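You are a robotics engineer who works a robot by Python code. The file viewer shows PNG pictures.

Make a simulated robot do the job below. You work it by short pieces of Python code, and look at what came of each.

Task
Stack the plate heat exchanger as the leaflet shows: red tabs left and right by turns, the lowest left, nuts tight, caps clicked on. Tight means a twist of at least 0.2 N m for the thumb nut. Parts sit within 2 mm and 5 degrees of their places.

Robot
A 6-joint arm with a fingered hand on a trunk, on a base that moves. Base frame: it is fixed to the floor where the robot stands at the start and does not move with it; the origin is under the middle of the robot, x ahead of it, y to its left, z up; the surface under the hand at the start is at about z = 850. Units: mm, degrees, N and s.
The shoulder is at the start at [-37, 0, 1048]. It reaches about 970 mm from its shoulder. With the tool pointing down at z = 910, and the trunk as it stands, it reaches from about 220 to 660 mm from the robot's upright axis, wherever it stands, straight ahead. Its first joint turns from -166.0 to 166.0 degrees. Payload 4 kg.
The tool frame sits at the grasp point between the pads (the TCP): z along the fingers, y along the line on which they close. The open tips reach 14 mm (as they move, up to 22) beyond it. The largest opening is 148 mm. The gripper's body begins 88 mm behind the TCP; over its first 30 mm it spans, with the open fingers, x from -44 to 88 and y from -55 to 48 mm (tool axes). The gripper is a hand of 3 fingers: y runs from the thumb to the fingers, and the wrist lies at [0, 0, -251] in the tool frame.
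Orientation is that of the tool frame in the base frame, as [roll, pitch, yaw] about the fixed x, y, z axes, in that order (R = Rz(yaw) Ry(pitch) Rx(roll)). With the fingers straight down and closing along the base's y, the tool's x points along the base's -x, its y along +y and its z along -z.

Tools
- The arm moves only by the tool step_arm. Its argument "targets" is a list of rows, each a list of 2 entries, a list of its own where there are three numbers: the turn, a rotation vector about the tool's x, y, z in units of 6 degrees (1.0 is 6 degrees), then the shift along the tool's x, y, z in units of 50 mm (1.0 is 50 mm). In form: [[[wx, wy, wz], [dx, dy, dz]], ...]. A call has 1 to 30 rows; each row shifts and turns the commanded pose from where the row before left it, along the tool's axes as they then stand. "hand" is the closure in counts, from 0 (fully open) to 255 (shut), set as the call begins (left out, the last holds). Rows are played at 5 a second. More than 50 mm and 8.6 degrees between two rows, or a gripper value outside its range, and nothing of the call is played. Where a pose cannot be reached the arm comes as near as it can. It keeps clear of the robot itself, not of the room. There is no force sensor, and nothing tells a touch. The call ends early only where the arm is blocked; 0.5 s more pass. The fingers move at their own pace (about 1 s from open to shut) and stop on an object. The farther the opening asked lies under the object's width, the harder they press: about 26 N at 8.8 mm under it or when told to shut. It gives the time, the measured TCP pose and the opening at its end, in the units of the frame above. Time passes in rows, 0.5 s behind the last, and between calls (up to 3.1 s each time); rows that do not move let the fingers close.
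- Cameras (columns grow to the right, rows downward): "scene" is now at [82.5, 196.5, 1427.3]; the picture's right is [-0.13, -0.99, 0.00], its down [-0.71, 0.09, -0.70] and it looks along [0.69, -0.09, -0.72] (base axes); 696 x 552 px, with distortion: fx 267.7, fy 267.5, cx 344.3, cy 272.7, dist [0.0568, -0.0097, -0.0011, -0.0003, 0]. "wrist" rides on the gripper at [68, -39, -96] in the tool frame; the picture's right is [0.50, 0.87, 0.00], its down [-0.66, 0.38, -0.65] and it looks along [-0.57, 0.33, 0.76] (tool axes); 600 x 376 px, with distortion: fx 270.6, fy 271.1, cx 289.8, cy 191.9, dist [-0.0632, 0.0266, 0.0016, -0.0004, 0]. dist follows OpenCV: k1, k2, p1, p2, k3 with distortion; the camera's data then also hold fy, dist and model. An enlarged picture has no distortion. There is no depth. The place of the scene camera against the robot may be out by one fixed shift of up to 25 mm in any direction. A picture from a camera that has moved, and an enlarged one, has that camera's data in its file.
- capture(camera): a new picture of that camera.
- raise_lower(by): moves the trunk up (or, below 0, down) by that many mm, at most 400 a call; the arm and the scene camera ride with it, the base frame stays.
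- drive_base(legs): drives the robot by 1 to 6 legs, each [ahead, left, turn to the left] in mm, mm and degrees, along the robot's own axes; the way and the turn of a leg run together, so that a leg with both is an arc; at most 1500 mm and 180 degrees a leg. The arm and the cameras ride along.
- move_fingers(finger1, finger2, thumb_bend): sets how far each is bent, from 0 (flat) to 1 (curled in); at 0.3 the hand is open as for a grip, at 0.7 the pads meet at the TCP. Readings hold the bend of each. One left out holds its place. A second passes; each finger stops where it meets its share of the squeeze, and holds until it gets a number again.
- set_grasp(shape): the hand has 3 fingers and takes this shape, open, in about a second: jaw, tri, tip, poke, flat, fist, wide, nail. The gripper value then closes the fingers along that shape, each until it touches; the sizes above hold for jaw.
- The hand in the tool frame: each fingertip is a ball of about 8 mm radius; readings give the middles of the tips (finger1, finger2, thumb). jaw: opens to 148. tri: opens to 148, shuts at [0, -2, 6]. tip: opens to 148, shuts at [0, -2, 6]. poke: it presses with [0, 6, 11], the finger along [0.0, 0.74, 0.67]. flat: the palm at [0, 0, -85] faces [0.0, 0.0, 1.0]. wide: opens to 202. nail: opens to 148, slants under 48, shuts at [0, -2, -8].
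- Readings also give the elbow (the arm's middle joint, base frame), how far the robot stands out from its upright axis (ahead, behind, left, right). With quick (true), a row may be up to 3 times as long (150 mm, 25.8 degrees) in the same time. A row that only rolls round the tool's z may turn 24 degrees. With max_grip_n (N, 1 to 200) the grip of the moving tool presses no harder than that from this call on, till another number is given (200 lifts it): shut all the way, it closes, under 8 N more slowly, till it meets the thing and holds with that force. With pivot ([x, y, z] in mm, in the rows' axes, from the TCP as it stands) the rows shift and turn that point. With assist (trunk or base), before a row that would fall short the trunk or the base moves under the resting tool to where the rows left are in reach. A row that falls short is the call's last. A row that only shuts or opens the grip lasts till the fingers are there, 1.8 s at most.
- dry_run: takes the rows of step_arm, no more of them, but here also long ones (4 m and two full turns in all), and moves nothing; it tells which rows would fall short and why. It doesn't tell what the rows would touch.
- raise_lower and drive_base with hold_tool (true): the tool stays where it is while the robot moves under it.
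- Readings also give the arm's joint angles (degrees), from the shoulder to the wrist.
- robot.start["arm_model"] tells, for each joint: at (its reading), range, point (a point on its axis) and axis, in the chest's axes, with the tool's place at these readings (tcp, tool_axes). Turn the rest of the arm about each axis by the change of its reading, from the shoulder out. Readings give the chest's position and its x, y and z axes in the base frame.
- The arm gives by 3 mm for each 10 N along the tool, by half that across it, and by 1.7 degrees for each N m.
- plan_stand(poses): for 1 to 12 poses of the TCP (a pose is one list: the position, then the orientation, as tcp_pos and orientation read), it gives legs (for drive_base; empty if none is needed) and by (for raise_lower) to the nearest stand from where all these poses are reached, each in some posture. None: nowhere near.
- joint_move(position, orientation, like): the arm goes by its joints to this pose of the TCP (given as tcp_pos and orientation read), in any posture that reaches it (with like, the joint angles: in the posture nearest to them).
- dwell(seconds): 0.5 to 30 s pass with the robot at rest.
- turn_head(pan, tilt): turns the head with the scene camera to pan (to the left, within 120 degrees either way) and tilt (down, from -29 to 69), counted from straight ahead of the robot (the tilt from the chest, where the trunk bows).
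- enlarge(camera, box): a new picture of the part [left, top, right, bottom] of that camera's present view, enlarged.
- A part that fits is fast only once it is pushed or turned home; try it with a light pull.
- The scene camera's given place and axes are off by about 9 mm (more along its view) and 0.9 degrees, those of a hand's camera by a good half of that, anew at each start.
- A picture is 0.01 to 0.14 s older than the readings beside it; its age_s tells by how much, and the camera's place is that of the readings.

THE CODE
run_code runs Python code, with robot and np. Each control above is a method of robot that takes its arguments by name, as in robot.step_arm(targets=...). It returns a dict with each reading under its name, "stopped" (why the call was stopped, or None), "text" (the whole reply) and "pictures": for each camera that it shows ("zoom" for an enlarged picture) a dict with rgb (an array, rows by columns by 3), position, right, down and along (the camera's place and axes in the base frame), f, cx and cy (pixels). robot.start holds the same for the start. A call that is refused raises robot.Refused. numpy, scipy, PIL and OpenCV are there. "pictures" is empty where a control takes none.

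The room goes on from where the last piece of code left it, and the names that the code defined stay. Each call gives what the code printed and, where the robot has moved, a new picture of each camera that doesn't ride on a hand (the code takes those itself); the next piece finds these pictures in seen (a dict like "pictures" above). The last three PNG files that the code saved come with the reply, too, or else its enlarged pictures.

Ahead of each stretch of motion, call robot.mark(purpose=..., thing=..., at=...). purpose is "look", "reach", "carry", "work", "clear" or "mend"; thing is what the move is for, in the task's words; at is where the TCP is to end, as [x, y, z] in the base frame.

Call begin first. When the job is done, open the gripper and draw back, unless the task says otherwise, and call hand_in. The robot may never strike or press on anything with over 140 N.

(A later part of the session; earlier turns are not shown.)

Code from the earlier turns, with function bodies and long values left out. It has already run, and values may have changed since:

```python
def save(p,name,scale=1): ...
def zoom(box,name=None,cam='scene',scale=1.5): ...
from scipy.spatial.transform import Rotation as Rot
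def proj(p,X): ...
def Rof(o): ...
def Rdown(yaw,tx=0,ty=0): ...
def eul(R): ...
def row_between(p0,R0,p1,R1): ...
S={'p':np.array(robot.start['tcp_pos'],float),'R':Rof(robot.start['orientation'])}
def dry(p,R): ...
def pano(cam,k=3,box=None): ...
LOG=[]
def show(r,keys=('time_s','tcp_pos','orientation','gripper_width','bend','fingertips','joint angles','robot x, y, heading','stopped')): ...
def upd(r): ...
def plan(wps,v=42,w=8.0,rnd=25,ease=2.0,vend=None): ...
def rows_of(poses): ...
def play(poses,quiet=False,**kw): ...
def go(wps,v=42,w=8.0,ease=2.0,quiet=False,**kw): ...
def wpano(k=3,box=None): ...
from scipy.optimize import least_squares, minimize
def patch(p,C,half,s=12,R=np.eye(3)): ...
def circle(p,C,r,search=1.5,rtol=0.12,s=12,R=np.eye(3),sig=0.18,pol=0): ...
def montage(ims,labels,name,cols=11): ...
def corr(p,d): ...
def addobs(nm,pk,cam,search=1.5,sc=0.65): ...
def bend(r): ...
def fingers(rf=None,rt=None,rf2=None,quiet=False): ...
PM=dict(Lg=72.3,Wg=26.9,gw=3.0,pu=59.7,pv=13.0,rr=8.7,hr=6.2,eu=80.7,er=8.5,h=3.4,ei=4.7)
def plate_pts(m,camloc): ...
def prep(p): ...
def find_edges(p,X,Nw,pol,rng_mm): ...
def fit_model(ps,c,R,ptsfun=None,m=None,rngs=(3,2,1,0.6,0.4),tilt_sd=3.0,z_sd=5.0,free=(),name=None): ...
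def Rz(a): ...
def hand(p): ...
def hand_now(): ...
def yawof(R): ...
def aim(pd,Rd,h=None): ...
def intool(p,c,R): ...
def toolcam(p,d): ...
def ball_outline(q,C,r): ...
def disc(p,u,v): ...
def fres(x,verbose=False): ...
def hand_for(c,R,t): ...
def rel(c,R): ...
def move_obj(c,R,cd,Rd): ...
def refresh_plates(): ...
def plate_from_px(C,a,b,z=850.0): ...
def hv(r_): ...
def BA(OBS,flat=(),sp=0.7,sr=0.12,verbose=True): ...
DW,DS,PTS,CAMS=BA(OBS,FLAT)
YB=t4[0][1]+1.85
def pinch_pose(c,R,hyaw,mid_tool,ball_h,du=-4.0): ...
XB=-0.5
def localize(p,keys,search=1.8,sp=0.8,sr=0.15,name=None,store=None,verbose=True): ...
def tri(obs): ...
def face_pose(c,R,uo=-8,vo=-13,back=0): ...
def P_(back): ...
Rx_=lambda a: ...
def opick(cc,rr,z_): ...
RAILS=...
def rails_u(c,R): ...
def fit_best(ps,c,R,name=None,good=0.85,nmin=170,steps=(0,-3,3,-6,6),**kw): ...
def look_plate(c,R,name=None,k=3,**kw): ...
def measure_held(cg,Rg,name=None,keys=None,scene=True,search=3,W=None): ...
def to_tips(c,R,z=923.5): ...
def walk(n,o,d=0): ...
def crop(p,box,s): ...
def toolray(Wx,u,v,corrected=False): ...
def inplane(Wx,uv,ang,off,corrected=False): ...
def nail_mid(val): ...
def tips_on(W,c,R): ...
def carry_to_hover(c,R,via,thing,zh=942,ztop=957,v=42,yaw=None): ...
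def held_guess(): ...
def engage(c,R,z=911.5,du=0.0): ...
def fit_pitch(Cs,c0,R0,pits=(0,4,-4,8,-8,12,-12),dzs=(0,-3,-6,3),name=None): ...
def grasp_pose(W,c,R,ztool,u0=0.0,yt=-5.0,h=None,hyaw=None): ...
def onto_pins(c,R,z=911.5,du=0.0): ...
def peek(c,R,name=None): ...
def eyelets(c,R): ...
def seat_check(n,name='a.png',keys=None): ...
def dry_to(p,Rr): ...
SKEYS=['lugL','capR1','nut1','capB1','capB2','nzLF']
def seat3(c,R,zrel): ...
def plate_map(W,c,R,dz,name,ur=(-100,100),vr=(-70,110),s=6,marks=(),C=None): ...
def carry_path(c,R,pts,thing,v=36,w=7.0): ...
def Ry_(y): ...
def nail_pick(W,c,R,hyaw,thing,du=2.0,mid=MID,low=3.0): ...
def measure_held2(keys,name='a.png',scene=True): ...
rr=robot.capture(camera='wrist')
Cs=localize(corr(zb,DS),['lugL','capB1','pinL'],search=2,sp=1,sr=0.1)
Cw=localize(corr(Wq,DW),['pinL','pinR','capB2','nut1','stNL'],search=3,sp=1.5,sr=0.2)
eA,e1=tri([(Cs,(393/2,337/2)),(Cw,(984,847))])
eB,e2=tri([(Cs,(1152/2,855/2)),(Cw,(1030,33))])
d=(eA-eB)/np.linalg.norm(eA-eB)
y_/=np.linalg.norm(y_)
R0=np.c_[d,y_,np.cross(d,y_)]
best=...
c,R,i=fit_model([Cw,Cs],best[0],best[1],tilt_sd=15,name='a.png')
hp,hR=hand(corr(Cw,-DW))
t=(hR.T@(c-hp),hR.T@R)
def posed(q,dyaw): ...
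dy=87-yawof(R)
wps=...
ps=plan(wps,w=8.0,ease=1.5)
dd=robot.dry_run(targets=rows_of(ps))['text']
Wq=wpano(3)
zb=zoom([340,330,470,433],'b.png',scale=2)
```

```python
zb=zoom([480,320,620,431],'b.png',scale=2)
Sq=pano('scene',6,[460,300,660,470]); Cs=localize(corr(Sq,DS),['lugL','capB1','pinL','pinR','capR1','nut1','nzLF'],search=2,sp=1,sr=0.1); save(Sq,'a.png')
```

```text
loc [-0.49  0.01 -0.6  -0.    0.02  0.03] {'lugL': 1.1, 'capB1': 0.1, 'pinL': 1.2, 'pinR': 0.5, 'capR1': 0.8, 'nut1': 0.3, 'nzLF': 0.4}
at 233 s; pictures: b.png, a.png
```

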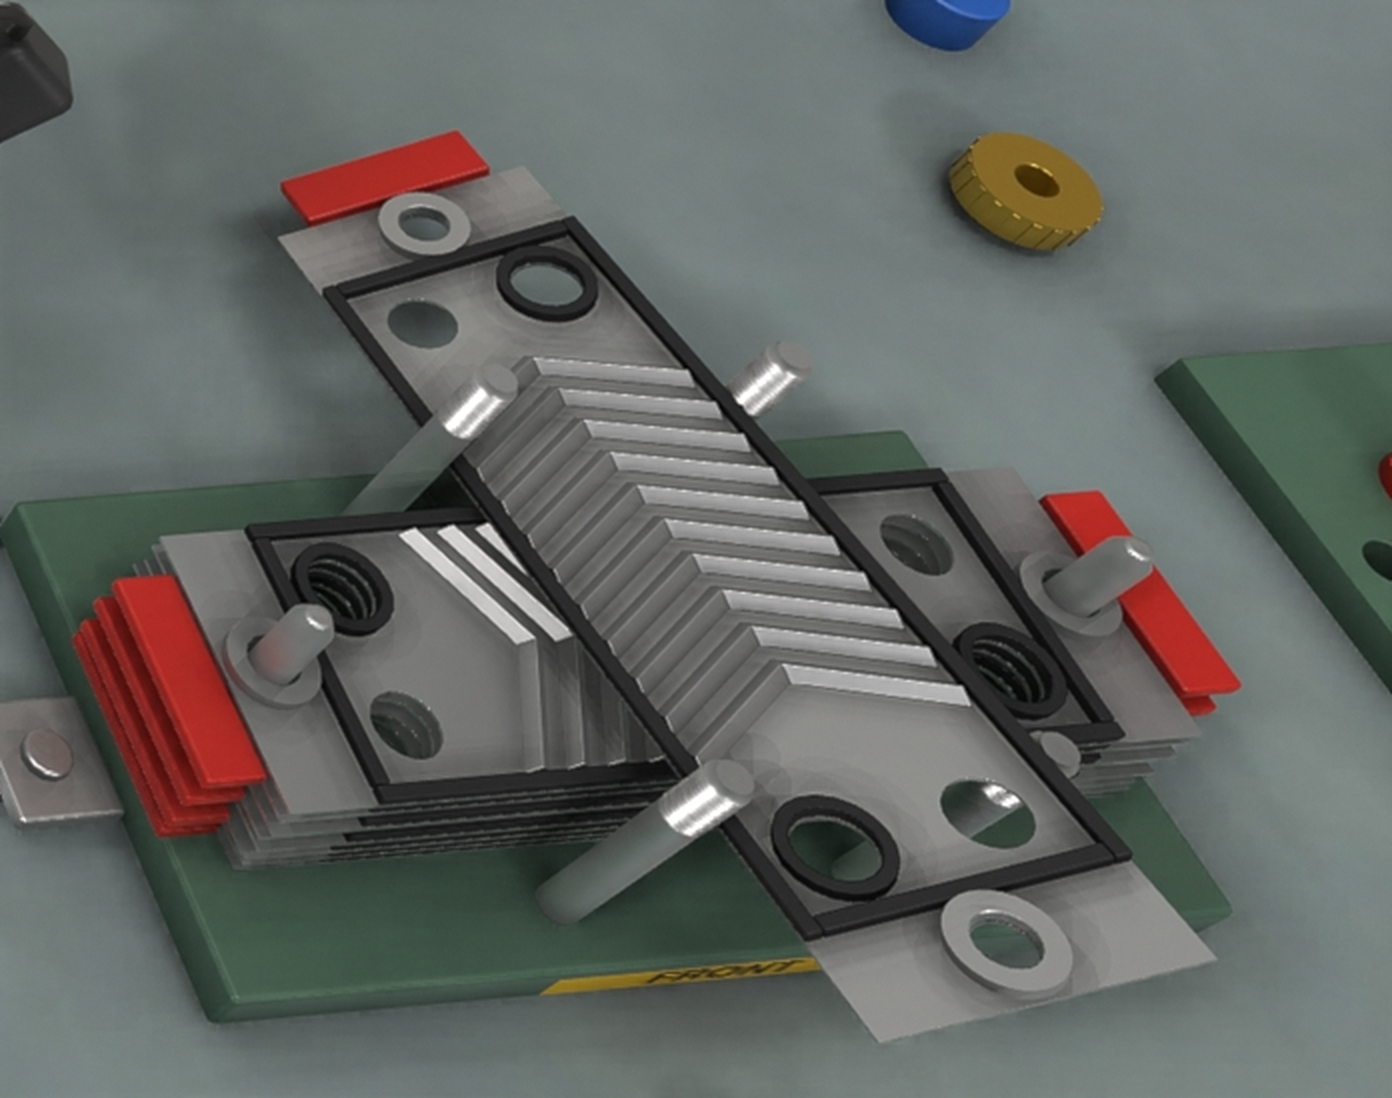

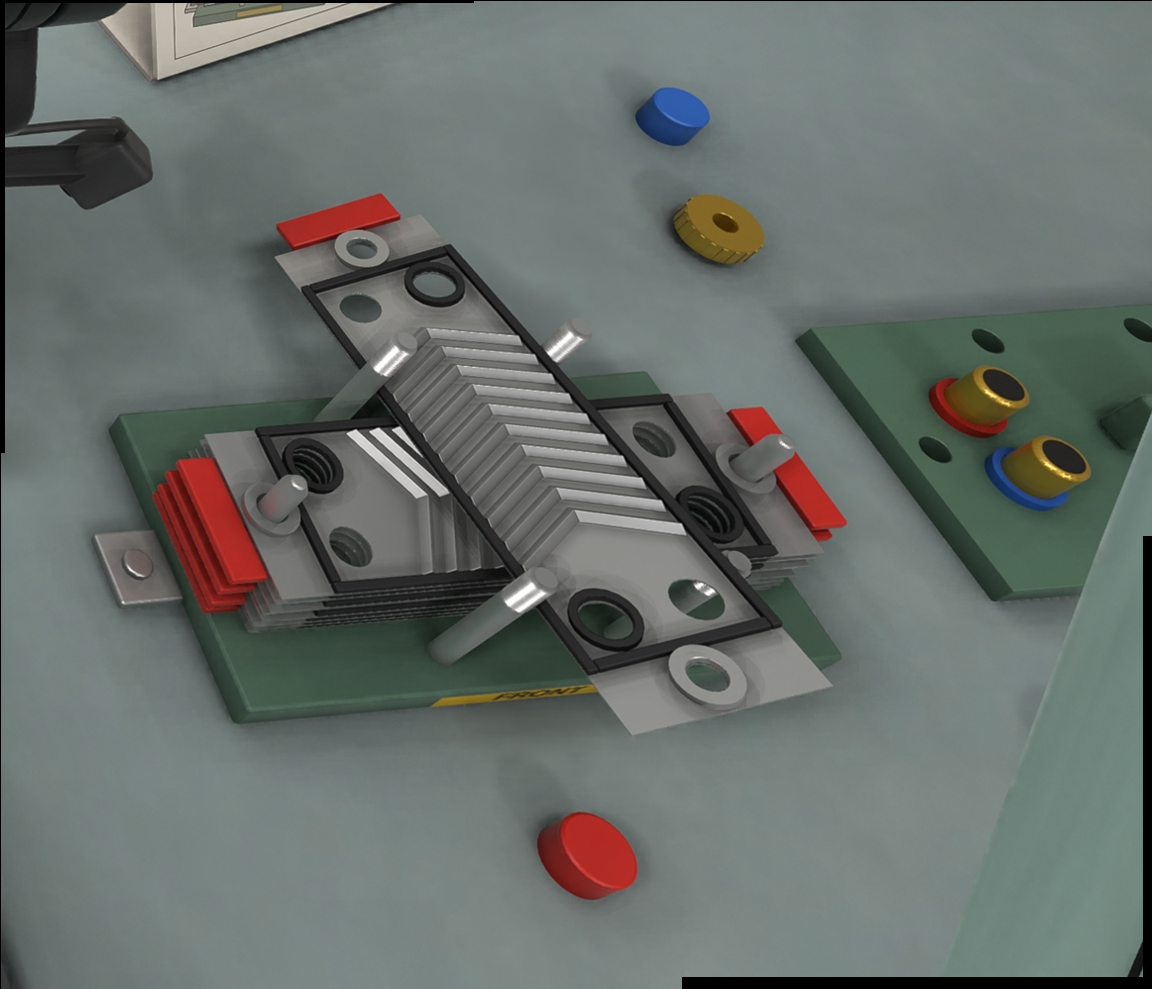

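```python
import inspect
Sq=pano('scene',6,[460,300,660,470]); Cs=localize(corr(Sq,DS),SKEYS,search=3.5,sp=2,sr=0.2); save(Sq,'a.png')
Wq=wpano(3); save(Wq,'b.png',0.8)
sc=robot.capture(camera='scene')['pictures']['scene']; save(sc,'c.png',1.6)
print(S['p'],S['mp'],eul(S['R']),S['tips'])
```

```text
  loc [-0.64 -1.51 -0.7  -0.09  0.01  0.08] {'lugL': 0.5, 'capR1': 0.6, 'nut1': 0.2, 'capB1': 0.1, 'nzLF': 0.3}
[505.22 333.57 868.85] [505.7 333.8 868.3] [-179.11    1.32 -124.86] [[ 25.9  13.9  -8.1]
 [-25.1  15.4  -7.6]
 [  0.7 -29.1  -8.1]]
at 233 s; pictures: a.png, b.png, c.png
```

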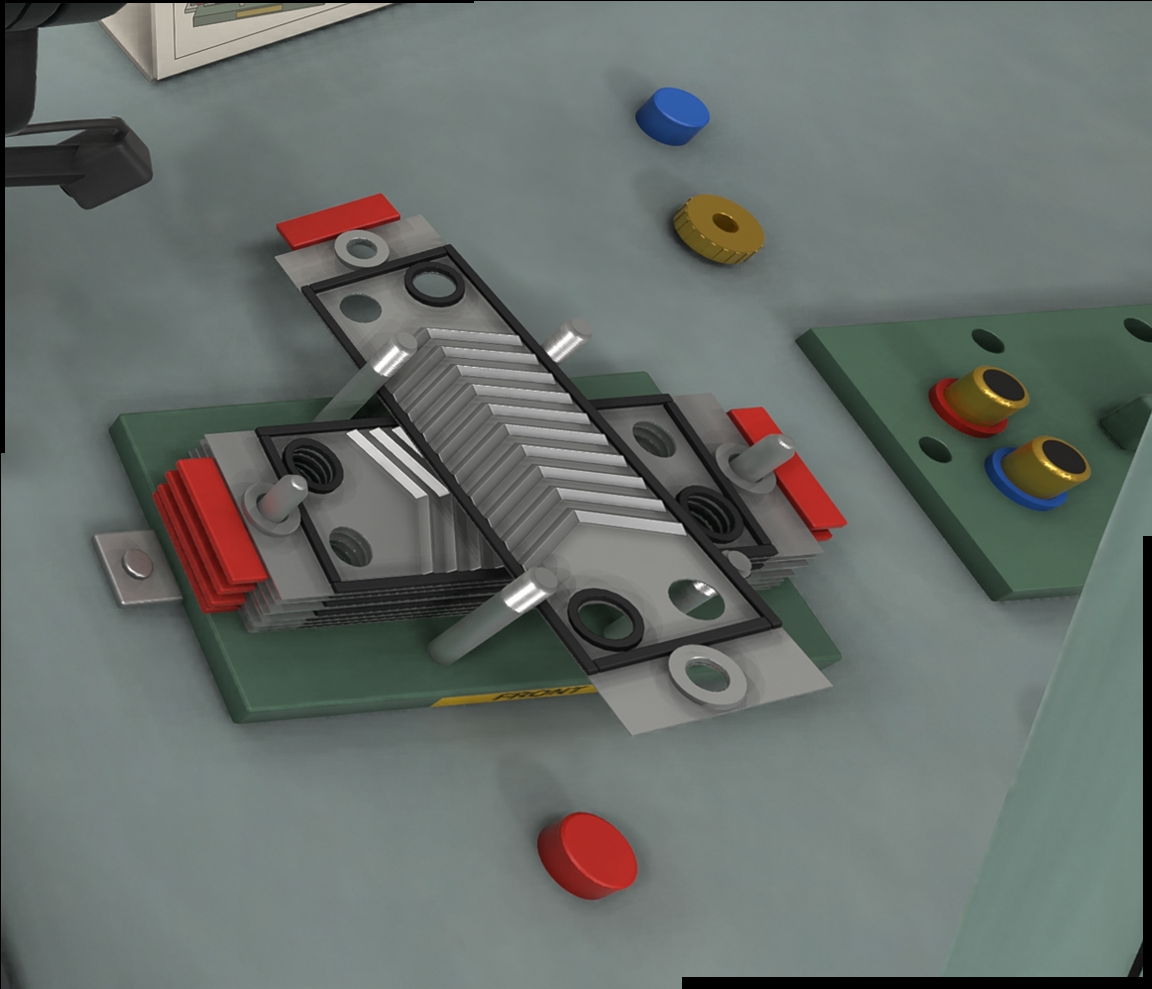

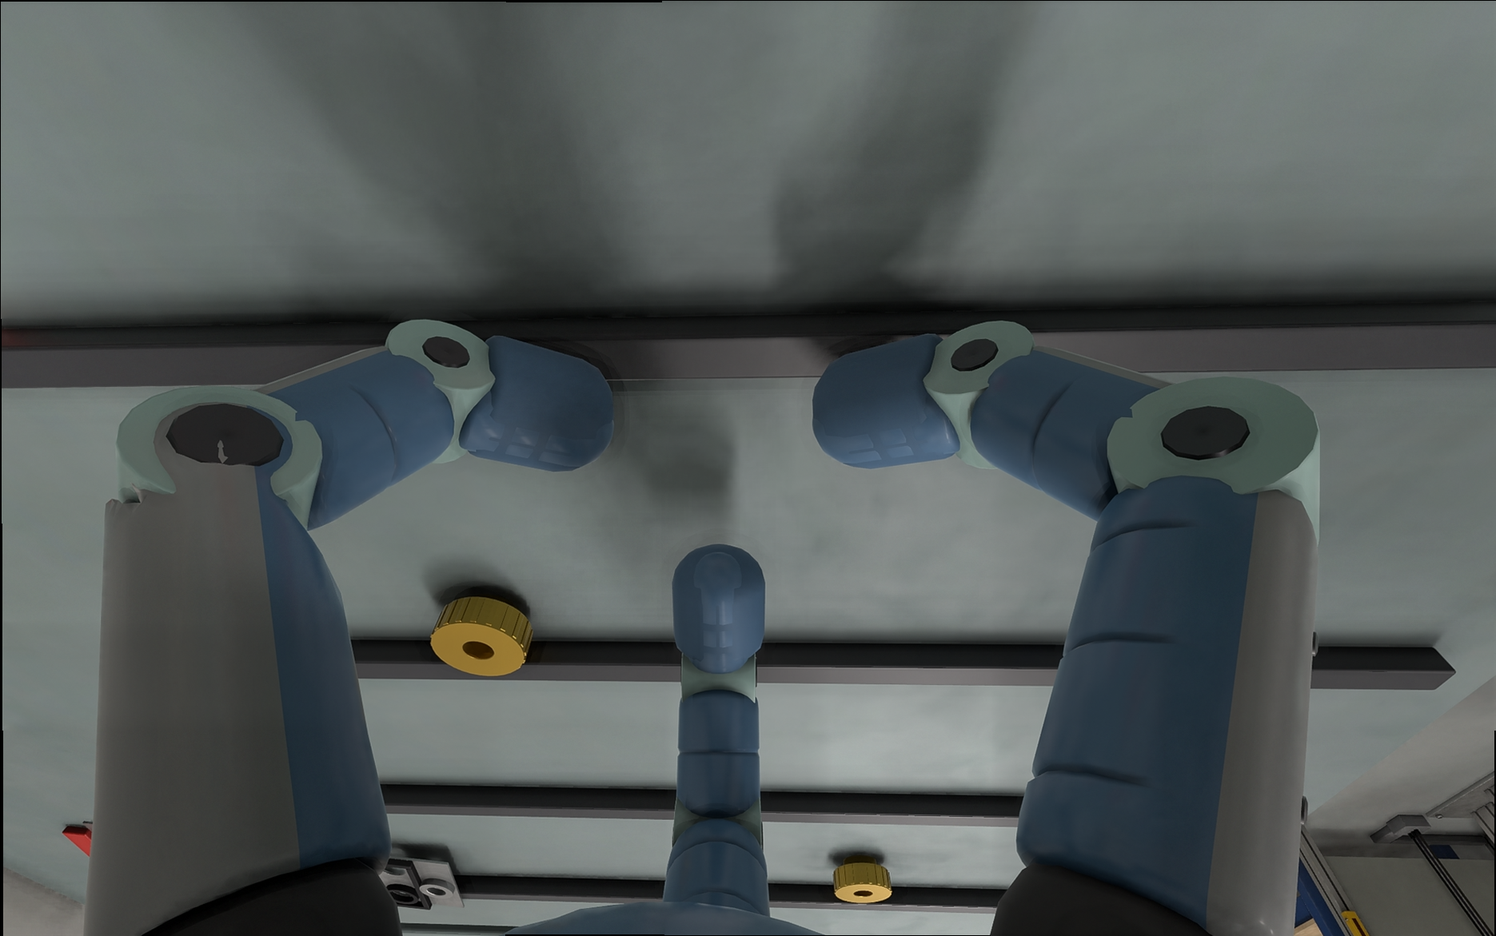

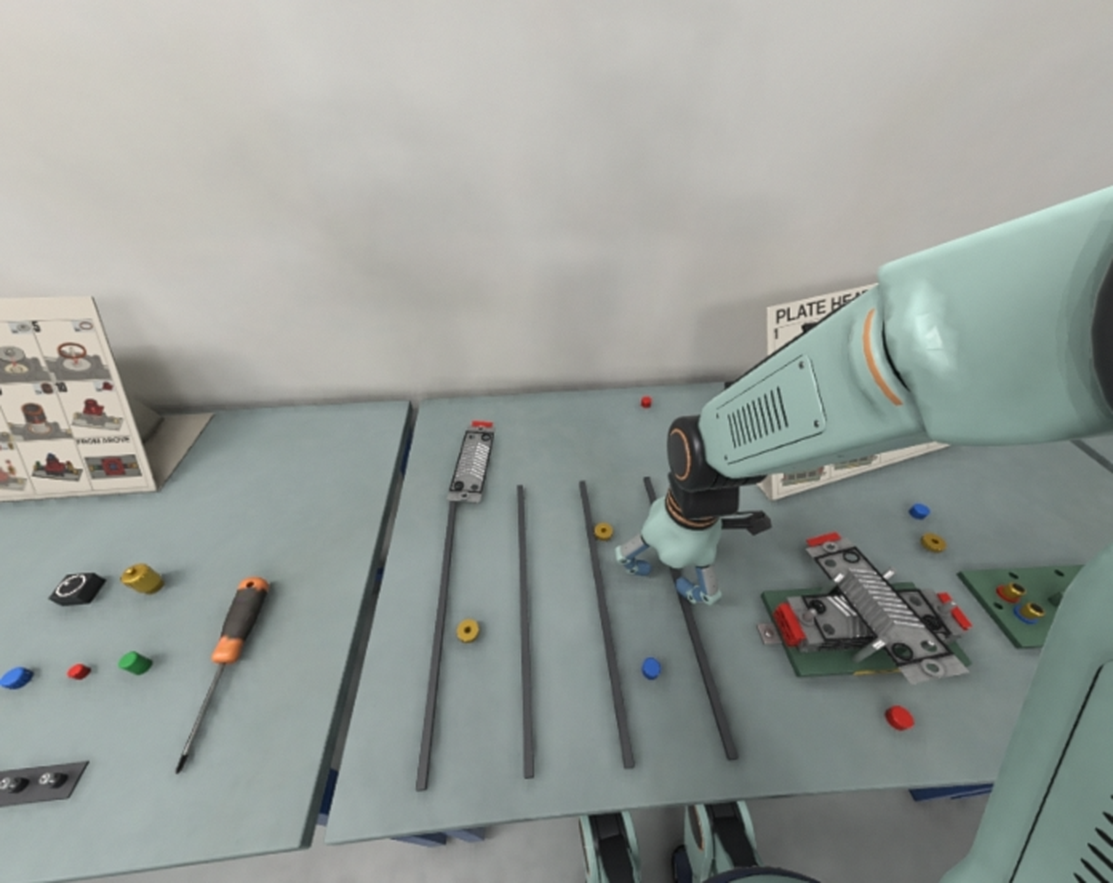

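```python
m=PM
obj=np.array([[m['eu'],0,0],[-m['eu'],0,0],[m['pu'],-m['pv'],0],[-m['pu'],m['pv'],0],[m['pu'],m['pv'],-m['h']],[-m['pu'],-m['pv'],-m['h']],
 [m['Lg'],m['Wg'],0],[m['Lg'],-m['Wg'],0],[-m['Lg'],-m['Wg'],0],[-m['Lg'],m['Wg'],0]])
img=np.array([[362,248],[707,677],[435,283],[605,618],[361,307],[697,597],[303,289],[451,244],[782,624],[592,672]],float)
res=[]
for roll in(-40,-20,0,20,40):
  for pit in(-15,0,15):
    def f(x): return (proj(Cs,x[:3]+obj@Rot.from_euler('xyz',x[3:],degrees=True).as_matrix().T)-img).ravel()
    s=least_squares(f,[407,115,910,roll,pit,10]); res.append((round(s.cost,1),tuple(s.x.round(1))))
for a in sorted(set(res)): print(a)
x=np.array(sorted(res)[0][1]); c9,R9,i=fit_model([Cs],x[:3],Rot.from_euler('xyz',x[3:],degrees=True).as_matrix(),tilt_sd=15,z_sd=10,name='a.png'); print(c9,eul(R9),i['inl'],i['n'])
for k in['stFL','stFR','stNL','stNR']:
    top=PTS[k]; loc=R9.T@(top-c9); d=R9.T@np.array([0,0,-1.]); t=-loc[2]/d[2]; print(k,'top in plate frame',loc.round(1),'axis crosses top plane',(loc+t*d).round(1),'z',929.5-t)
for u in(-90,-72,-26,0,26,72,90):
    print(u,[ (c9+R9@[u,v,-3.9]).round(1) for v in(26.8,-26.8)])
```

```text
(np.float64(10.3), (np.float64(420.0), np.float64(114.0), np.float64(908.6), np.float64(-18.6), np.float64(12.1), np.float64(-2.7)))
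(np.float64(202.7), (np.float64(416.0), np.float64(109.4), np.float64(902.6), np.float64(-66.3), np.float64(-26.0), np.float64(31.2)))
[419.12 117.3  912.65] [-18.83  12.72  -3.18] 417 437
stFL top in plate frame [22.1 19.7 30.3] axis crosses top plane [29.3 30.   0. ] z 896.728321842929
stFR top in plate frame [ 22.1 -37.1  10.9] axis crosses top plane [ 24.6 -33.3   0. ] z 917.6955615403438
stNL top in plate frame [-51.9  25.2  14.5] axis crosses top plane [-48.5  30.1   0. ] z 913.8013090720407
stNR top in plate frame [-52.  -31.5  -4.9] axis crosses top plane [-53.2 -33.2   0. ] z 934.7763534588363
-90 [array([330.1, 146.4, 920.4]), array([331.1,  95.5, 937.3])]
-72 [array([347.6, 145.4, 916.5]), array([348.6,  94.6, 933.3])]
-26 [array([392.4, 142.9, 906.3]), array([393.4,  92.1, 923.2])]
0 [array([417.7, 141.5, 900.6]), array([418.7,  90.7, 917.5])]
26 [array([443.1, 140.1, 894.9]), array([444.1,  89.2, 911.8])]
72 [array([487.9, 137.6, 884.8]), array([488.9,  86.8, 901.6])]
90 [array([505.4, 136.6, 880.8]), array([506.4,  85.8, 897.7])]
at 233 s; pictures: a.png
```

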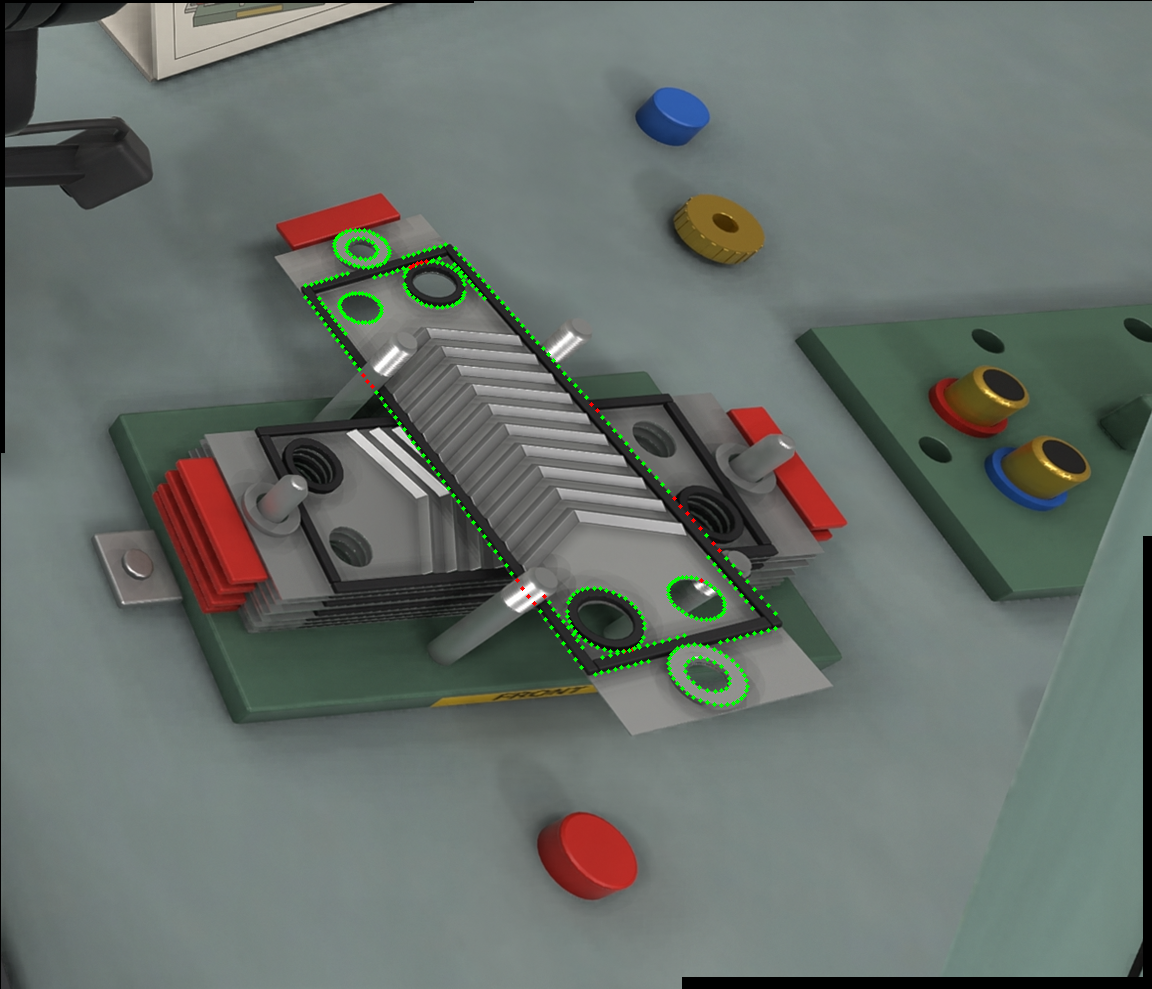

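```python
def tilted_grasp(c,R,uc=-10.5,yt=-1.0,wc=-1.1,dl=1.3,back=0):
    Rh=R@Rot.from_rotvec([dl,0,0],degrees=True).as_matrix()@np.diag([1.,-1,-1])
    return c+R@[uc,0,wc]-Rh@np.array([XB,yt+YB,6.0+back]),Rh
ph,Rh=tilted_grasp(c9,R9,back=42); print(ph,eul(Rh))
p0=S['p'].copy()
wps=[(p0+[0,0,30],S['R'],20),(np.array([490,290,975.]),Rdown(160)),(np.array([450,200,1000.]),Rdown(80)),(ph-Rh[:,2]*25,Rdown(15)@Rot.from_rotvec(Rot.from_matrix(Rdown(-3).T@Rh).as_rotvec()*0.9).as_matrix()),(ph,Rh,20)]
ps=plan(wps,v=42,w=15.0); print(len(ps))
rows=rows_of(ps); print(max(np.linalg.norm(r[0])*6 for r in rows))
print(robot.dry_run(targets=rows[:30])['text'])
```

```text
[420.01 130.73 958.68] [162.47  12.72  -3.18]
20
14.953271028037392
every row is in reach
fingertips at the last pose, as now bent (base frame): [[448.0, 118.0, 964.0], [398.0, 120.0, 976.0], [422.0, 160.0, 958.0]]
at 233 s; pictures: scene
```

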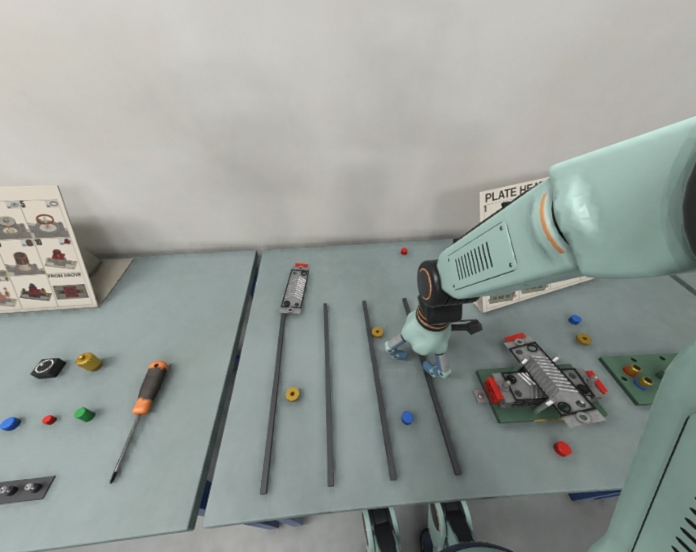

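```python
robot.mark(purpose='mend',thing='ninth plate',at=[411,118,921])
ps=plan(wps,v=42,w=12.0); print(len(ps))
r=play(ps,quick=True,max_grip_n=10)
fingers(78,42)
W=wpano(3); save(W,'b.png',0.8)
C0=corr(W,DW); cw,Rw,i=fit_model([C0],c9,R9,tilt_sd=15,name='a.png'); print(cw,eul(Rw),i['inl'],i['n']); print(tips_on(W,cw,Rw))
```

```text
24
time_s: 238.2 | tcp_pos: [419.9, 131.2, 958.7] | orientation: [162.4, 12.8, -3.4] | gripper_width: 42.4 | bend: [0.62, 0.63, 0.51] | fingertips: [[25.9, 13.9, -8.1], [-25.1, 15.4, -7.6], [0.7, -29.1, -8.1]] | joint angles: [21.6, -0.4, 0.0, 126.2, -21.3, 52.9, 83.9] | robot x, y, heading: [170.1, 329.8, -0.1] | stopped: None
   err [-0.11  0.47  0.02] [-0.02 -0.14  0.18]
time_s: 239.5 | tcp_pos: [419.9, 130.9, 958.5] | orientation: [162.4, 12.8, -3.3] | gripper_width: 47.2 | bend: [0.53, 0.53, 0.5] | fingertips: [[36.2, 21.4, -2.6], [-36.3, 21.2, -0.5], [0.6, -30.0, -4.5]] | joint angles: [21.7, -0.4, 0.0, 126.2, -21.3, 52.8, 83.8] | robot x, y, heading: [170.1, 329.8, -0.1] | stopped: None
   radii [42.05 42.04 30.01]
[417.34 116.42 911.54] [-18.44  12.91  -3.31] 298 302
[[ 28.38 -21.97  50.14]
 [-44.11 -21.69  47.8 ]
 [ -7.2   29.42  52.74]]
at 239 s; pictures: scene, b.png, a.png
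```

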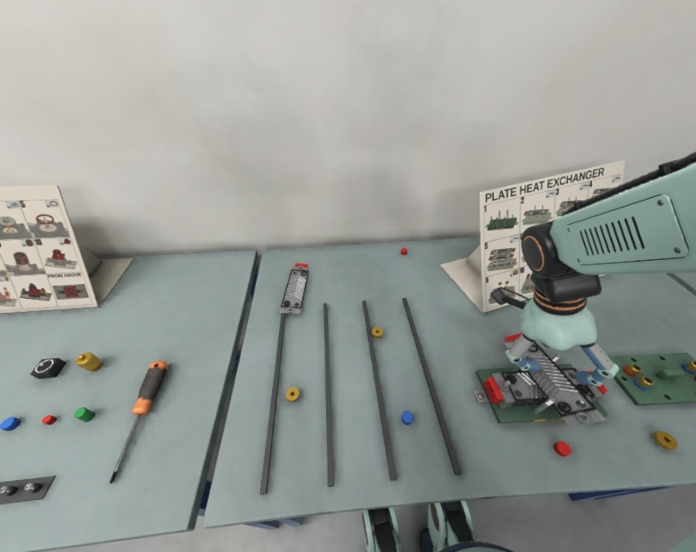

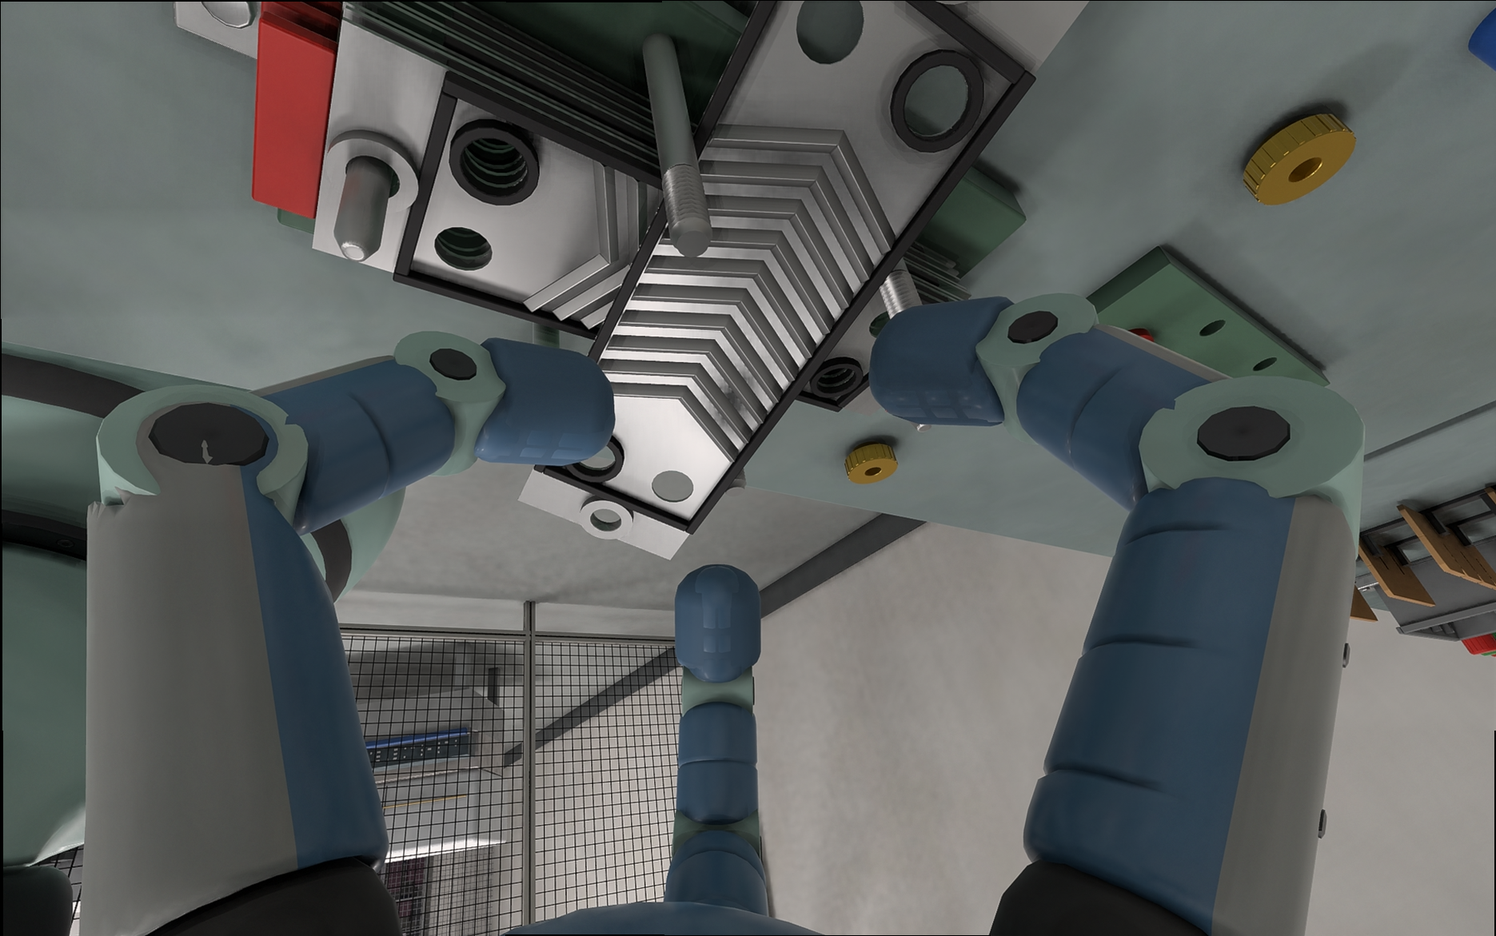

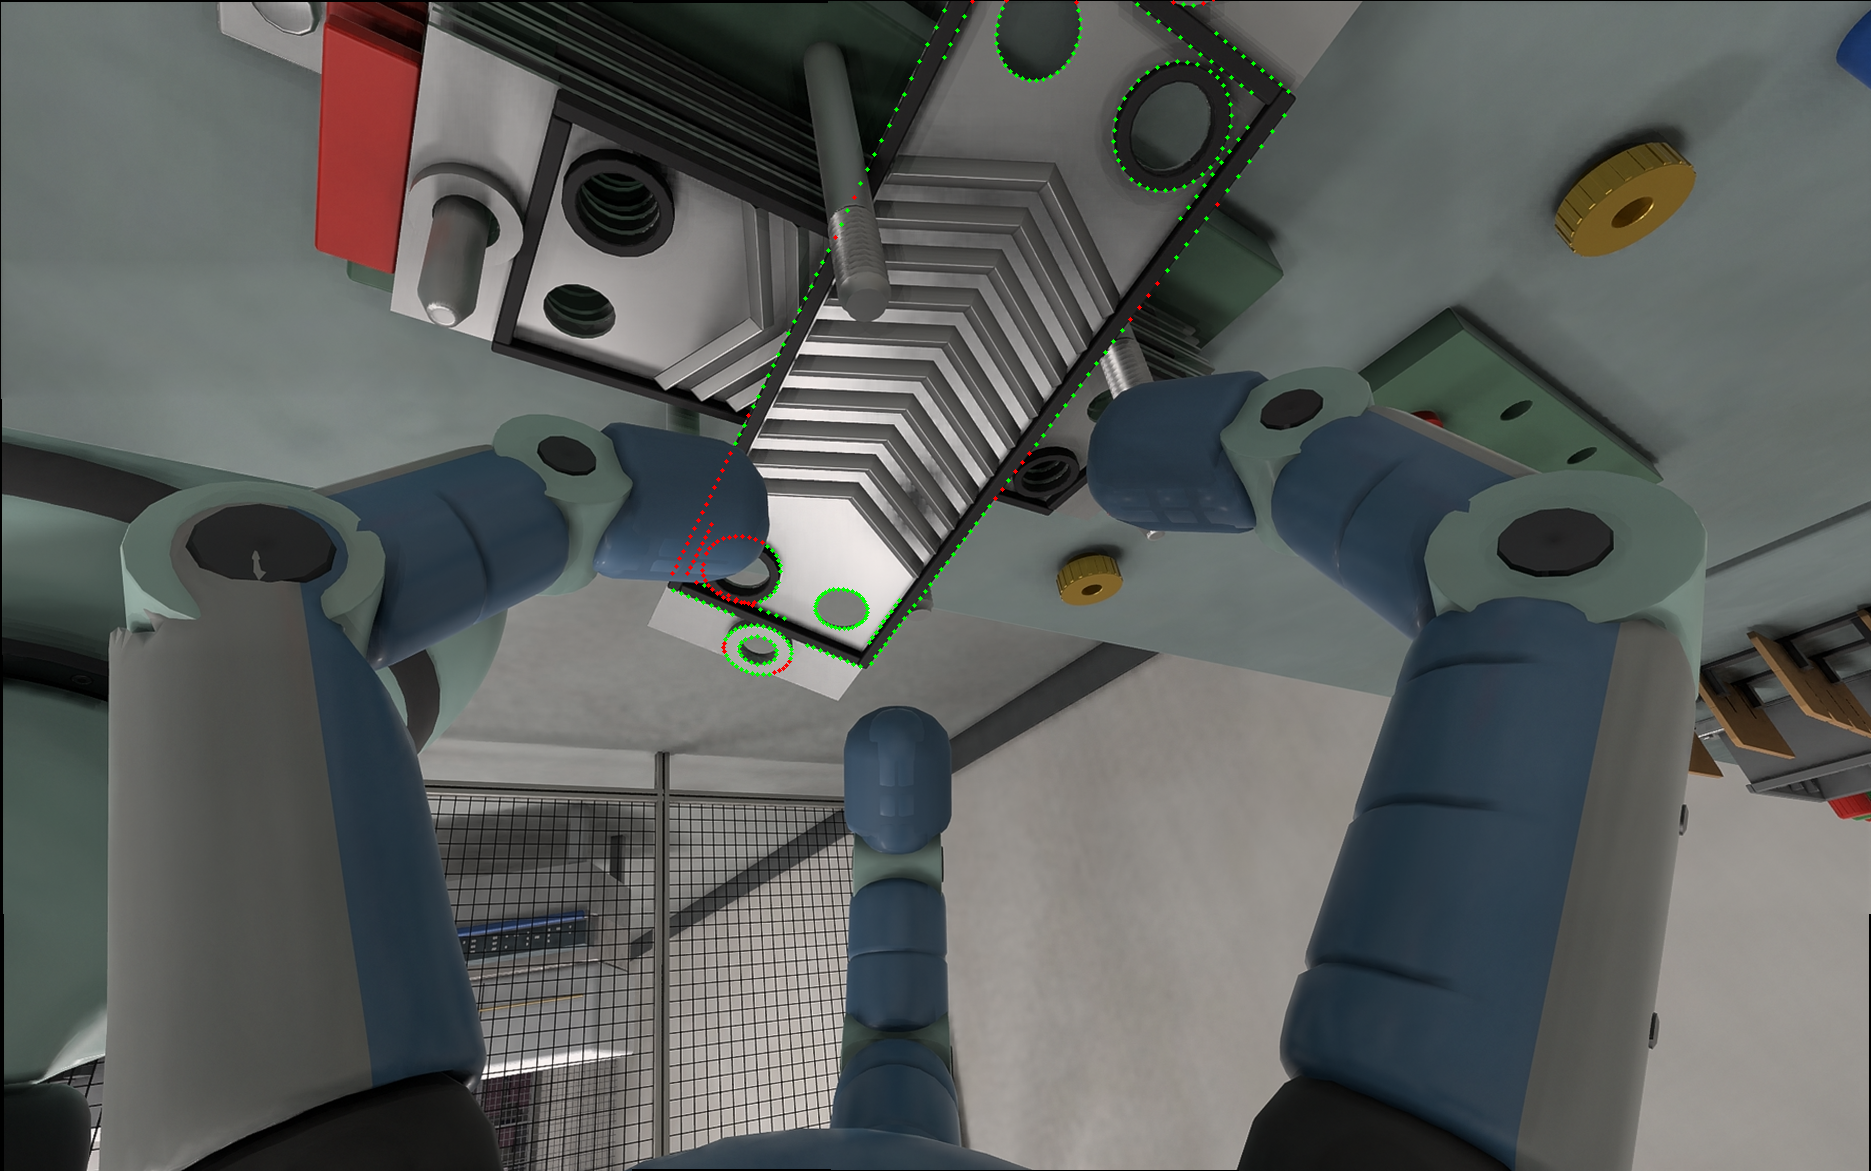

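```python
r=robot.capture(camera='wrist'); show(r); print(r['text'])
for L in LOG[-60:]:
    print(L['time_s'],L['bend'],L['fingertips'],L.get('gripper_width'))
```

```text
time_s: None | tcp_pos: None | orientation: None | gripper_width: None | bend: None | fingertips: None | joint angles: None | robot x, y, heading: None | stopped: None
taken
122.6 [0.56, 0.55, 0.48] [[27.4, 24.4, 2.7], [-29.2, 22.1, 3.3], [0.0, -41.0, 2.4]] 67.3
123.9 [0.53, 0.53, 0.48] [[35.1, 21.3, 1.8], [-35.1, 21.0, 1.6], [-0.5, -42.6, 2.9]] 66.4
127.3 [0.4, 0.4, 0.42] [[54.9, 32.2, 5.7], [-53.1, 30.5, 6.0], [-0.3, -62.7, 5.9]] 107.4
128.7 [0.4, 0.4, 0.42] [[54.9, 32.2, 5.7], [-53.1, 30.5, 6.0], [-0.3, -62.7, 5.9]] 107.4
130.0 [0.4, 0.4, 0.56] [[53.6, 33.4, 6.0], [-54.3, 32.4, 6.0], [0.3, -34.4, 5.4]] 71.6
130.9 [0.39, 0.39, 0.58] [[53.8, 34.6, 5.9], [-54.3, 34.9, 5.9], [0.4, -31.0, 6.0]] 70.8
134.1 [0.39, 0.39, 0.58] [[55.2, 35.4, 5.6], [-54.3, 34.9, 5.9], [0.4, -31.0, 6.0]] 70.8
135.7 [0.39, 0.39, 0.58] [[55.2, 35.4, 5.6], [-54.3, 34.9, 5.9], [0.4, -31.0, 6.0]] 71.0
136.8 [0.39, 0.39, 0.58] [[55.2, 35.4, 5.6], [-54.3, 34.9, 5.9], [0.4, -31.0, 6.0]] 71.0
138.0 [0.35, 0.35, 0.5] [[63.6, 36.4, 7.6], [-63.3, 36.5, 5.7], [0.4, -42.9, 6.1]] 86.2
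139.2 [0.32, 0.32, 0.44] [[68.0, 39.8, 6.4], [-68.1, 39.5, 6.4], [0.5, -42.0, 5.8]] 91.1
142.8 [0.53, 0.53, 0.47] [[36.3, 19.4, 2.1], [-34.8, 20.2, 1.8], [0.2, -39.9, 2.3]] 64.4
144.1 [0.53, 0.53, 0.47] [[36.3, 19.4, 2.1], [-34.8, 20.5, 0.8], [0.2, -39.9, 2.3]] 63.8
145.8 [0.58, 0.58, 0.52] [[32.6, 14.1, -5.0], [-31.6, 14.0, -4.3], [-0.2, -30.3, -3.3]] 53.3
147.1 [0.58, 0.58, 0.51] [[32.7, 15.2, -4.7], [-31.6, 14.0, -4.3], [0.7, -31.6, -2.3]] 53.6
151.0 [0.58, 0.58, 0.43] [[32.7, 15.2, -4.7], [-31.3, 14.8, -4.9], [-0.2, -34.3, -1.1]] 52.0
152.3 [0.58, 0.59, 0.42] [[32.3, 13.8, -5.3], [-32.3, 14.0, -6.2], [-0.4, -32.9, -2.1]] 51.5
153.6 [0.58, 0.58, 0.5] [[32.5, 14.8, -6.2], [-32.8, 14.3, -7.4], [0.1, -32.1, -5.7]] 50.4
155.2 [0.6, 0.6, 0.49] [[27.9, 16.6, -6.9], [-27.8, 16.0, -6.7], [-0.4, -32.1, -6.6]] 49.5
156.5 [0.6, 0.6, 0.49] [[27.9, 16.6, -6.9], [-27.8, 16.0, -6.7], [-0.4, -32.1, -6.6]] 49.5
160.1 [0.6, 0.6, 0.49] [[27.9, 16.6, -6.9], [-27.8, 16.0, -6.7], [-0.4, -32.1, -6.6]] 49.5
163.0 [0.4, 0.4, 0.4] [[54.6, 30.8, 6.6], [-55.2, 30.8, 5.7], [0.0, -64.2, 5.3]] 110.6
164.3 [0.4, 0.4, 0.4] [[54.6, 30.8, 6.6], [-55.2, 30.8, 5.7], [0.0, -64.2, 5.3]] 110.6
165.6 [0.43, 0.43, 0.56] [[49.2, 30.1, 5.9], [-49.1, 29.8, 7.2], [0.2, -36.3, 6.5]] 67.6
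169.5 [0.44, 0.44, 0.56] [[48.5, 29.9, 5.4], [-49.1, 29.8, 7.2], [0.2, -34.4, 5.4]] 65.7
171.0 [0.44, 0.44, 0.56] [[48.5, 29.9, 5.4], [-48.6, 30.6, 5.8], [0.2, -34.4, 5.4]] 65.7
172.1 [0.44, 0.44, 0.56] [[48.5, 29.9, 5.4], [-48.6, 30.6, 5.8], [0.2, -34.4, 5.4]] 65.7
173.4 [0.37, 0.37, 0.51] [[59.8, 35.2, 6.1], [-60.7, 34.9, 6.2], [0.2, -43.3, 5.8]] 83.6
177.3 [0.31, 0.31, 0.31] [[69.0, 39.5, 5.4], [-70.4, 39.2, 6.0], [0.5, -80.2, 6.2]] 144.1
178.6 [0.31, 0.31, 0.31] [[69.0, 39.5, 5.4], [-70.4, 39.2, 6.0], [0.5, -80.2, 6.2]] 144.1
179.9 [0.31, 0.31, 0.34] [[69.0, 39.5, 5.4], [-70.4, 39.2, 6.0], [0.1, -56.6, 12.3]] 103.5
181.2 [0.31, 0.31, 0.35] [[69.0, 39.5, 5.4], [-70.4, 39.2, 6.0], [-0.1, -62.6, 8.7]] 109.9
181.9 [0.31, 0.31, 0.35] [[69.0, 39.5, 5.4], [-70.4, 39.2, 6.0], [-0.1, -65.5, 8.0]] 111.4
183.2 [0.31, 0.31, 0.38] [[69.0, 39.5, 5.4], [-70.4, 39.2, 6.0], [-0.1, -48.9, 8.1]] 98.0
183.8 [0.31, 0.31, 0.41] [[69.0, 39.5, 5.4], [-70.4, 39.2, 6.0], [0.1, -43.3, 5.6]] 93.6
184.5 [0.31, 0.31, 0.52] [[69.0, 39.5, 5.4], [-70.4, 39.2, 6.0], [0.9, -38.9, 3.6]] 89.3
185.8 [0.3, 0.3, 0.61] [[69.1, 43.4, 4.5], [-70.0, 42.4, 5.7], [-0.1, -22.9, 4.6]] 80.4
190.3 [0.3, 0.3, 0.63] [[71.0, 44.0, 5.7], [-70.2, 43.6, 4.5], [0.5, -20.8, 5.1]] 80.6
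191.9 [0.3, 0.3, 0.63] [[69.8, 45.0, 5.2], [-70.2, 43.6, 4.5], [0.5, -20.8, 5.1]] 80.7
192.9 [0.3, 0.3, 0.63] [[69.8, 45.0, 5.2], [-70.2, 43.6, 4.5], [0.5, -20.8, 5.1]] 80.7
194.2 [0.22, 0.22, 0.56] [[78.4, 45.8, 1.1], [-78.9, 46.2, 0.9], [0.0, -30.1, 4.6]] 93.9
195.5 [0.22, 0.22, 0.57] [[79.2, 45.4, 2.4], [-78.9, 46.2, 0.9], [0.5, -31.5, 3.8]] 94.5
198.1 [0.53, 0.53, 0.47] [[35.5, 20.4, 2.3], [-34.9, 21.6, 2.1], [-0.5, -41.5, 2.9]] 64.2
199.4 [0.54, 0.53, 0.47] [[35.5, 20.4, 2.3], [-34.8, 20.4, 0.7], [-0.5, -41.5, 2.9]] 64.1
201.1 [0.58, 0.58, 0.52] [[30.3, 13.9, -3.8], [-32.7, 14.1, -3.7], [0.1, -30.2, -3.0]] 54.9
202.5 [0.58, 0.57, 0.5] [[32.1, 15.5, -4.5], [-32.4, 15.6, -3.5], [-0.3, -34.5, -0.9]] 54.9
207.0 [0.59, 0.58, 0.53] [[31.2, 11.5, -5.3], [-32.5, 13.3, -4.1], [0.0, -27.1, -4.7]] 54.8
208.5 [0.59, 0.58, 0.54] [[31.2, 11.5, -5.3], [-32.5, 13.3, -4.1], [0.1, -26.0, -4.2]] 36.8
209.7 [0.59, 0.58, 0.53] [[31.2, 12.7, -5.5], [-32.5, 13.3, -4.1], [0.0, -27.3, -4.0]] 54.7
210.7 [0.58, 0.58, 0.48] [[32.8, 16.2, -7.9], [-31.8, 15.7, -8.2], [0.3, -33.8, -7.8]] 49.7
212.2 [0.5, 0.53, 0.48] [[40.5, 21.2, 4.4], [-34.9, 21.1, 3.1], [-0.3, -41.4, 2.8]] 67.5
218.3 [0.53, 0.53, 0.48] [[36.2, 20.6, 3.1], [-34.9, 21.1, 3.1], [-0.3, -41.4, 2.8]] 67.0
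219.6 [0.53, 0.53, 0.48] [[36.2, 20.6, 3.1], [-36.3, 20.9, 3.4], [-0.3, -41.4, 2.8]] 66.3
221.1 [0.57, 0.58, 0.5] [[31.6, 16.6, -2.9], [-31.4, 14.7, -4.4], [0.7, -31.9, -2.3]] 54.7
222.4 [0.58, 0.57, 0.49] [[31.6, 15.8, -7.4], [-32.7, 15.6, -6.5], [0.4, -32.0, -8.1]] 50.1
223.9 [0.58, 0.57, 0.51] [[31.6, 15.8, -7.4], [-32.1, 17.0, -6.0], [0.7, -29.1, -8.1]] 50.4
227.6 [0.57, 0.58, 0.5] [[33.3, 16.7, -4.9], [-30.0, 17.7, -6.2], [0.7, -29.1, -8.1]] 51.3
233.0 [0.62, 0.63, 0.51] [[25.9, 13.9, -8.1], [-25.1, 15.4, -7.6], [0.7, -29.1, -8.1]] 42.4
238.2 [0.62, 0.63, 0.51] [[25.9, 13.9, -8.1], [-25.1, 15.4, -7.6], [0.7, -29.1, -8.1]] 42.4
239.5 [0.53, 0.53, 0.5] [[36.2, 21.4, -2.6], [-36.3, 21.2, -0.5], [0.6, -30.0, -4.5]] 47.2
at 239 s; pictures: none, as the robot has not moved
```

```python
r=fingers(78,44); print(r['text'])
```

```text
time_s: 240.8 | tcp_pos: [419.9, 130.9, 958.5] | orientation: [162.4, 12.8, -3.3] | gripper_width: 67.7 | bend: [0.47, 0.47, 0.5] | fingertips: [[44.0, 25.7, 3.5], [-44.7, 25.3, 3.4], [-0.4, -44.5, 5.4]] | joint angles: [21.7, -0.4, 0.0, 126.2, -21.3, 52.8, 83.8] | robot x, y, heading: [170.1, 329.8, -0.1] | stopped: None
   radii [50.96 51.36 44.5 ]
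time_s: 240.8
tcp_pos: [419.9, 130.9, 958.5]
orientation: [162.4, 12.8, -3.3]
gripper_width: 67.7
shape: fingers
bend: [0.47, 0.47, 0.5]
fingertips: [[44.0, 25.7, 3.5], [-44.7, 25.3, 3.4], [-0.4, -44.5, 5.4]]
joint angles: [21.7, -0.4, 0.0, 126.2, -21.3, 52.8, 83.8]
elbow: [232.7, 318.7, 1410.3]
trunk travel left (down, up): [-199.0, 117.0]
robot x, y, heading: [170.1, 329.8, -0.1]
stands out: [371.0, 309.0, 344.0, 260.0]
chest position: [102.0, 329.4, 1052.9]
chest axes: [[0.9838, -0.0029, -0.1791], [0.003, 1.0, 0.0], [0.1791, -0.0005, 0.9838]]
head pan, tilt: [-7.3, 45.7]
at 241 s; pictures: scene
```

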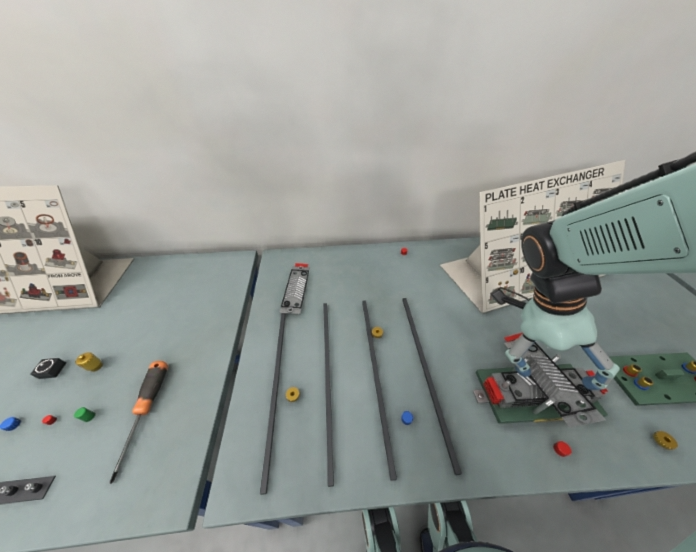

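```python
h=hand(W)
pd,Rd=tilted_grasp(cw,Rw,back=25); pg,Rg=aim(pd,Rd,h); print(pg-S['p'])
go([(pg,Rg,10)],ease=1.2,max_grip_n=200)
fingers(78,42)
W=wpano(3)
C0=corr(W,DW); cw,Rw,i=fit_model([C0],cw,Rw,tilt_sd=15,name='a.png'); print(cw,eul(Rw),i['inl'],i['n']); print(tips_on(W,cw,Rw))
```

```text
[ -6.24  -6.13 -15.77]
time_s: 241.9 | tcp_pos: [413.5, 124.2, 944.4] | orientation: [163.0, 12.8, -3.2] | gripper_width: 84.0 | bend: [0.37, 0.36, 0.5] | fingertips: [[60.1, 35.6, 5.9], [-60.8, 35.6, 7.0], [-0.4, -44.5, 5.4]] | joint angles: [23.2, 0.9, 0.0, 127.7, -21.5, 49.8, 83.1] | robot x, y, heading: [170.1, 329.8, -0.1] | stopped: None
   err [-0.27 -0.4   1.49] [0.15 0.11 0.02]
time_s: 242.9 | tcp_pos: [413.6, 124.3, 944.4] | orientation: [163.0, 12.8, -3.1] | gripper_width: 90.6 | bend: [0.32, 0.32, 0.44] | fingertips: [[68.6, 38.5, 5.5], [-67.4, 39.7, 5.8], [0.4, -41.8, 4.4]] | joint angles: [23.2, 0.9, 0.0, 127.7, -21.5, 49.8, 83.1] | robot x, y, heading: [170.1, 329.8, -0.1] | stopped: None
   radii [78.67 78.22 41.8 ]
[417.51 115.23 912.7 ] [-18.56  12.95  -3.35] 313 323
[[ 58.47 -39.64  24.24]
 [-77.53 -41.03  23.36]
 [ -9.86  40.51  27.1 ]]
at 243 s; pictures: scene, a.png
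```

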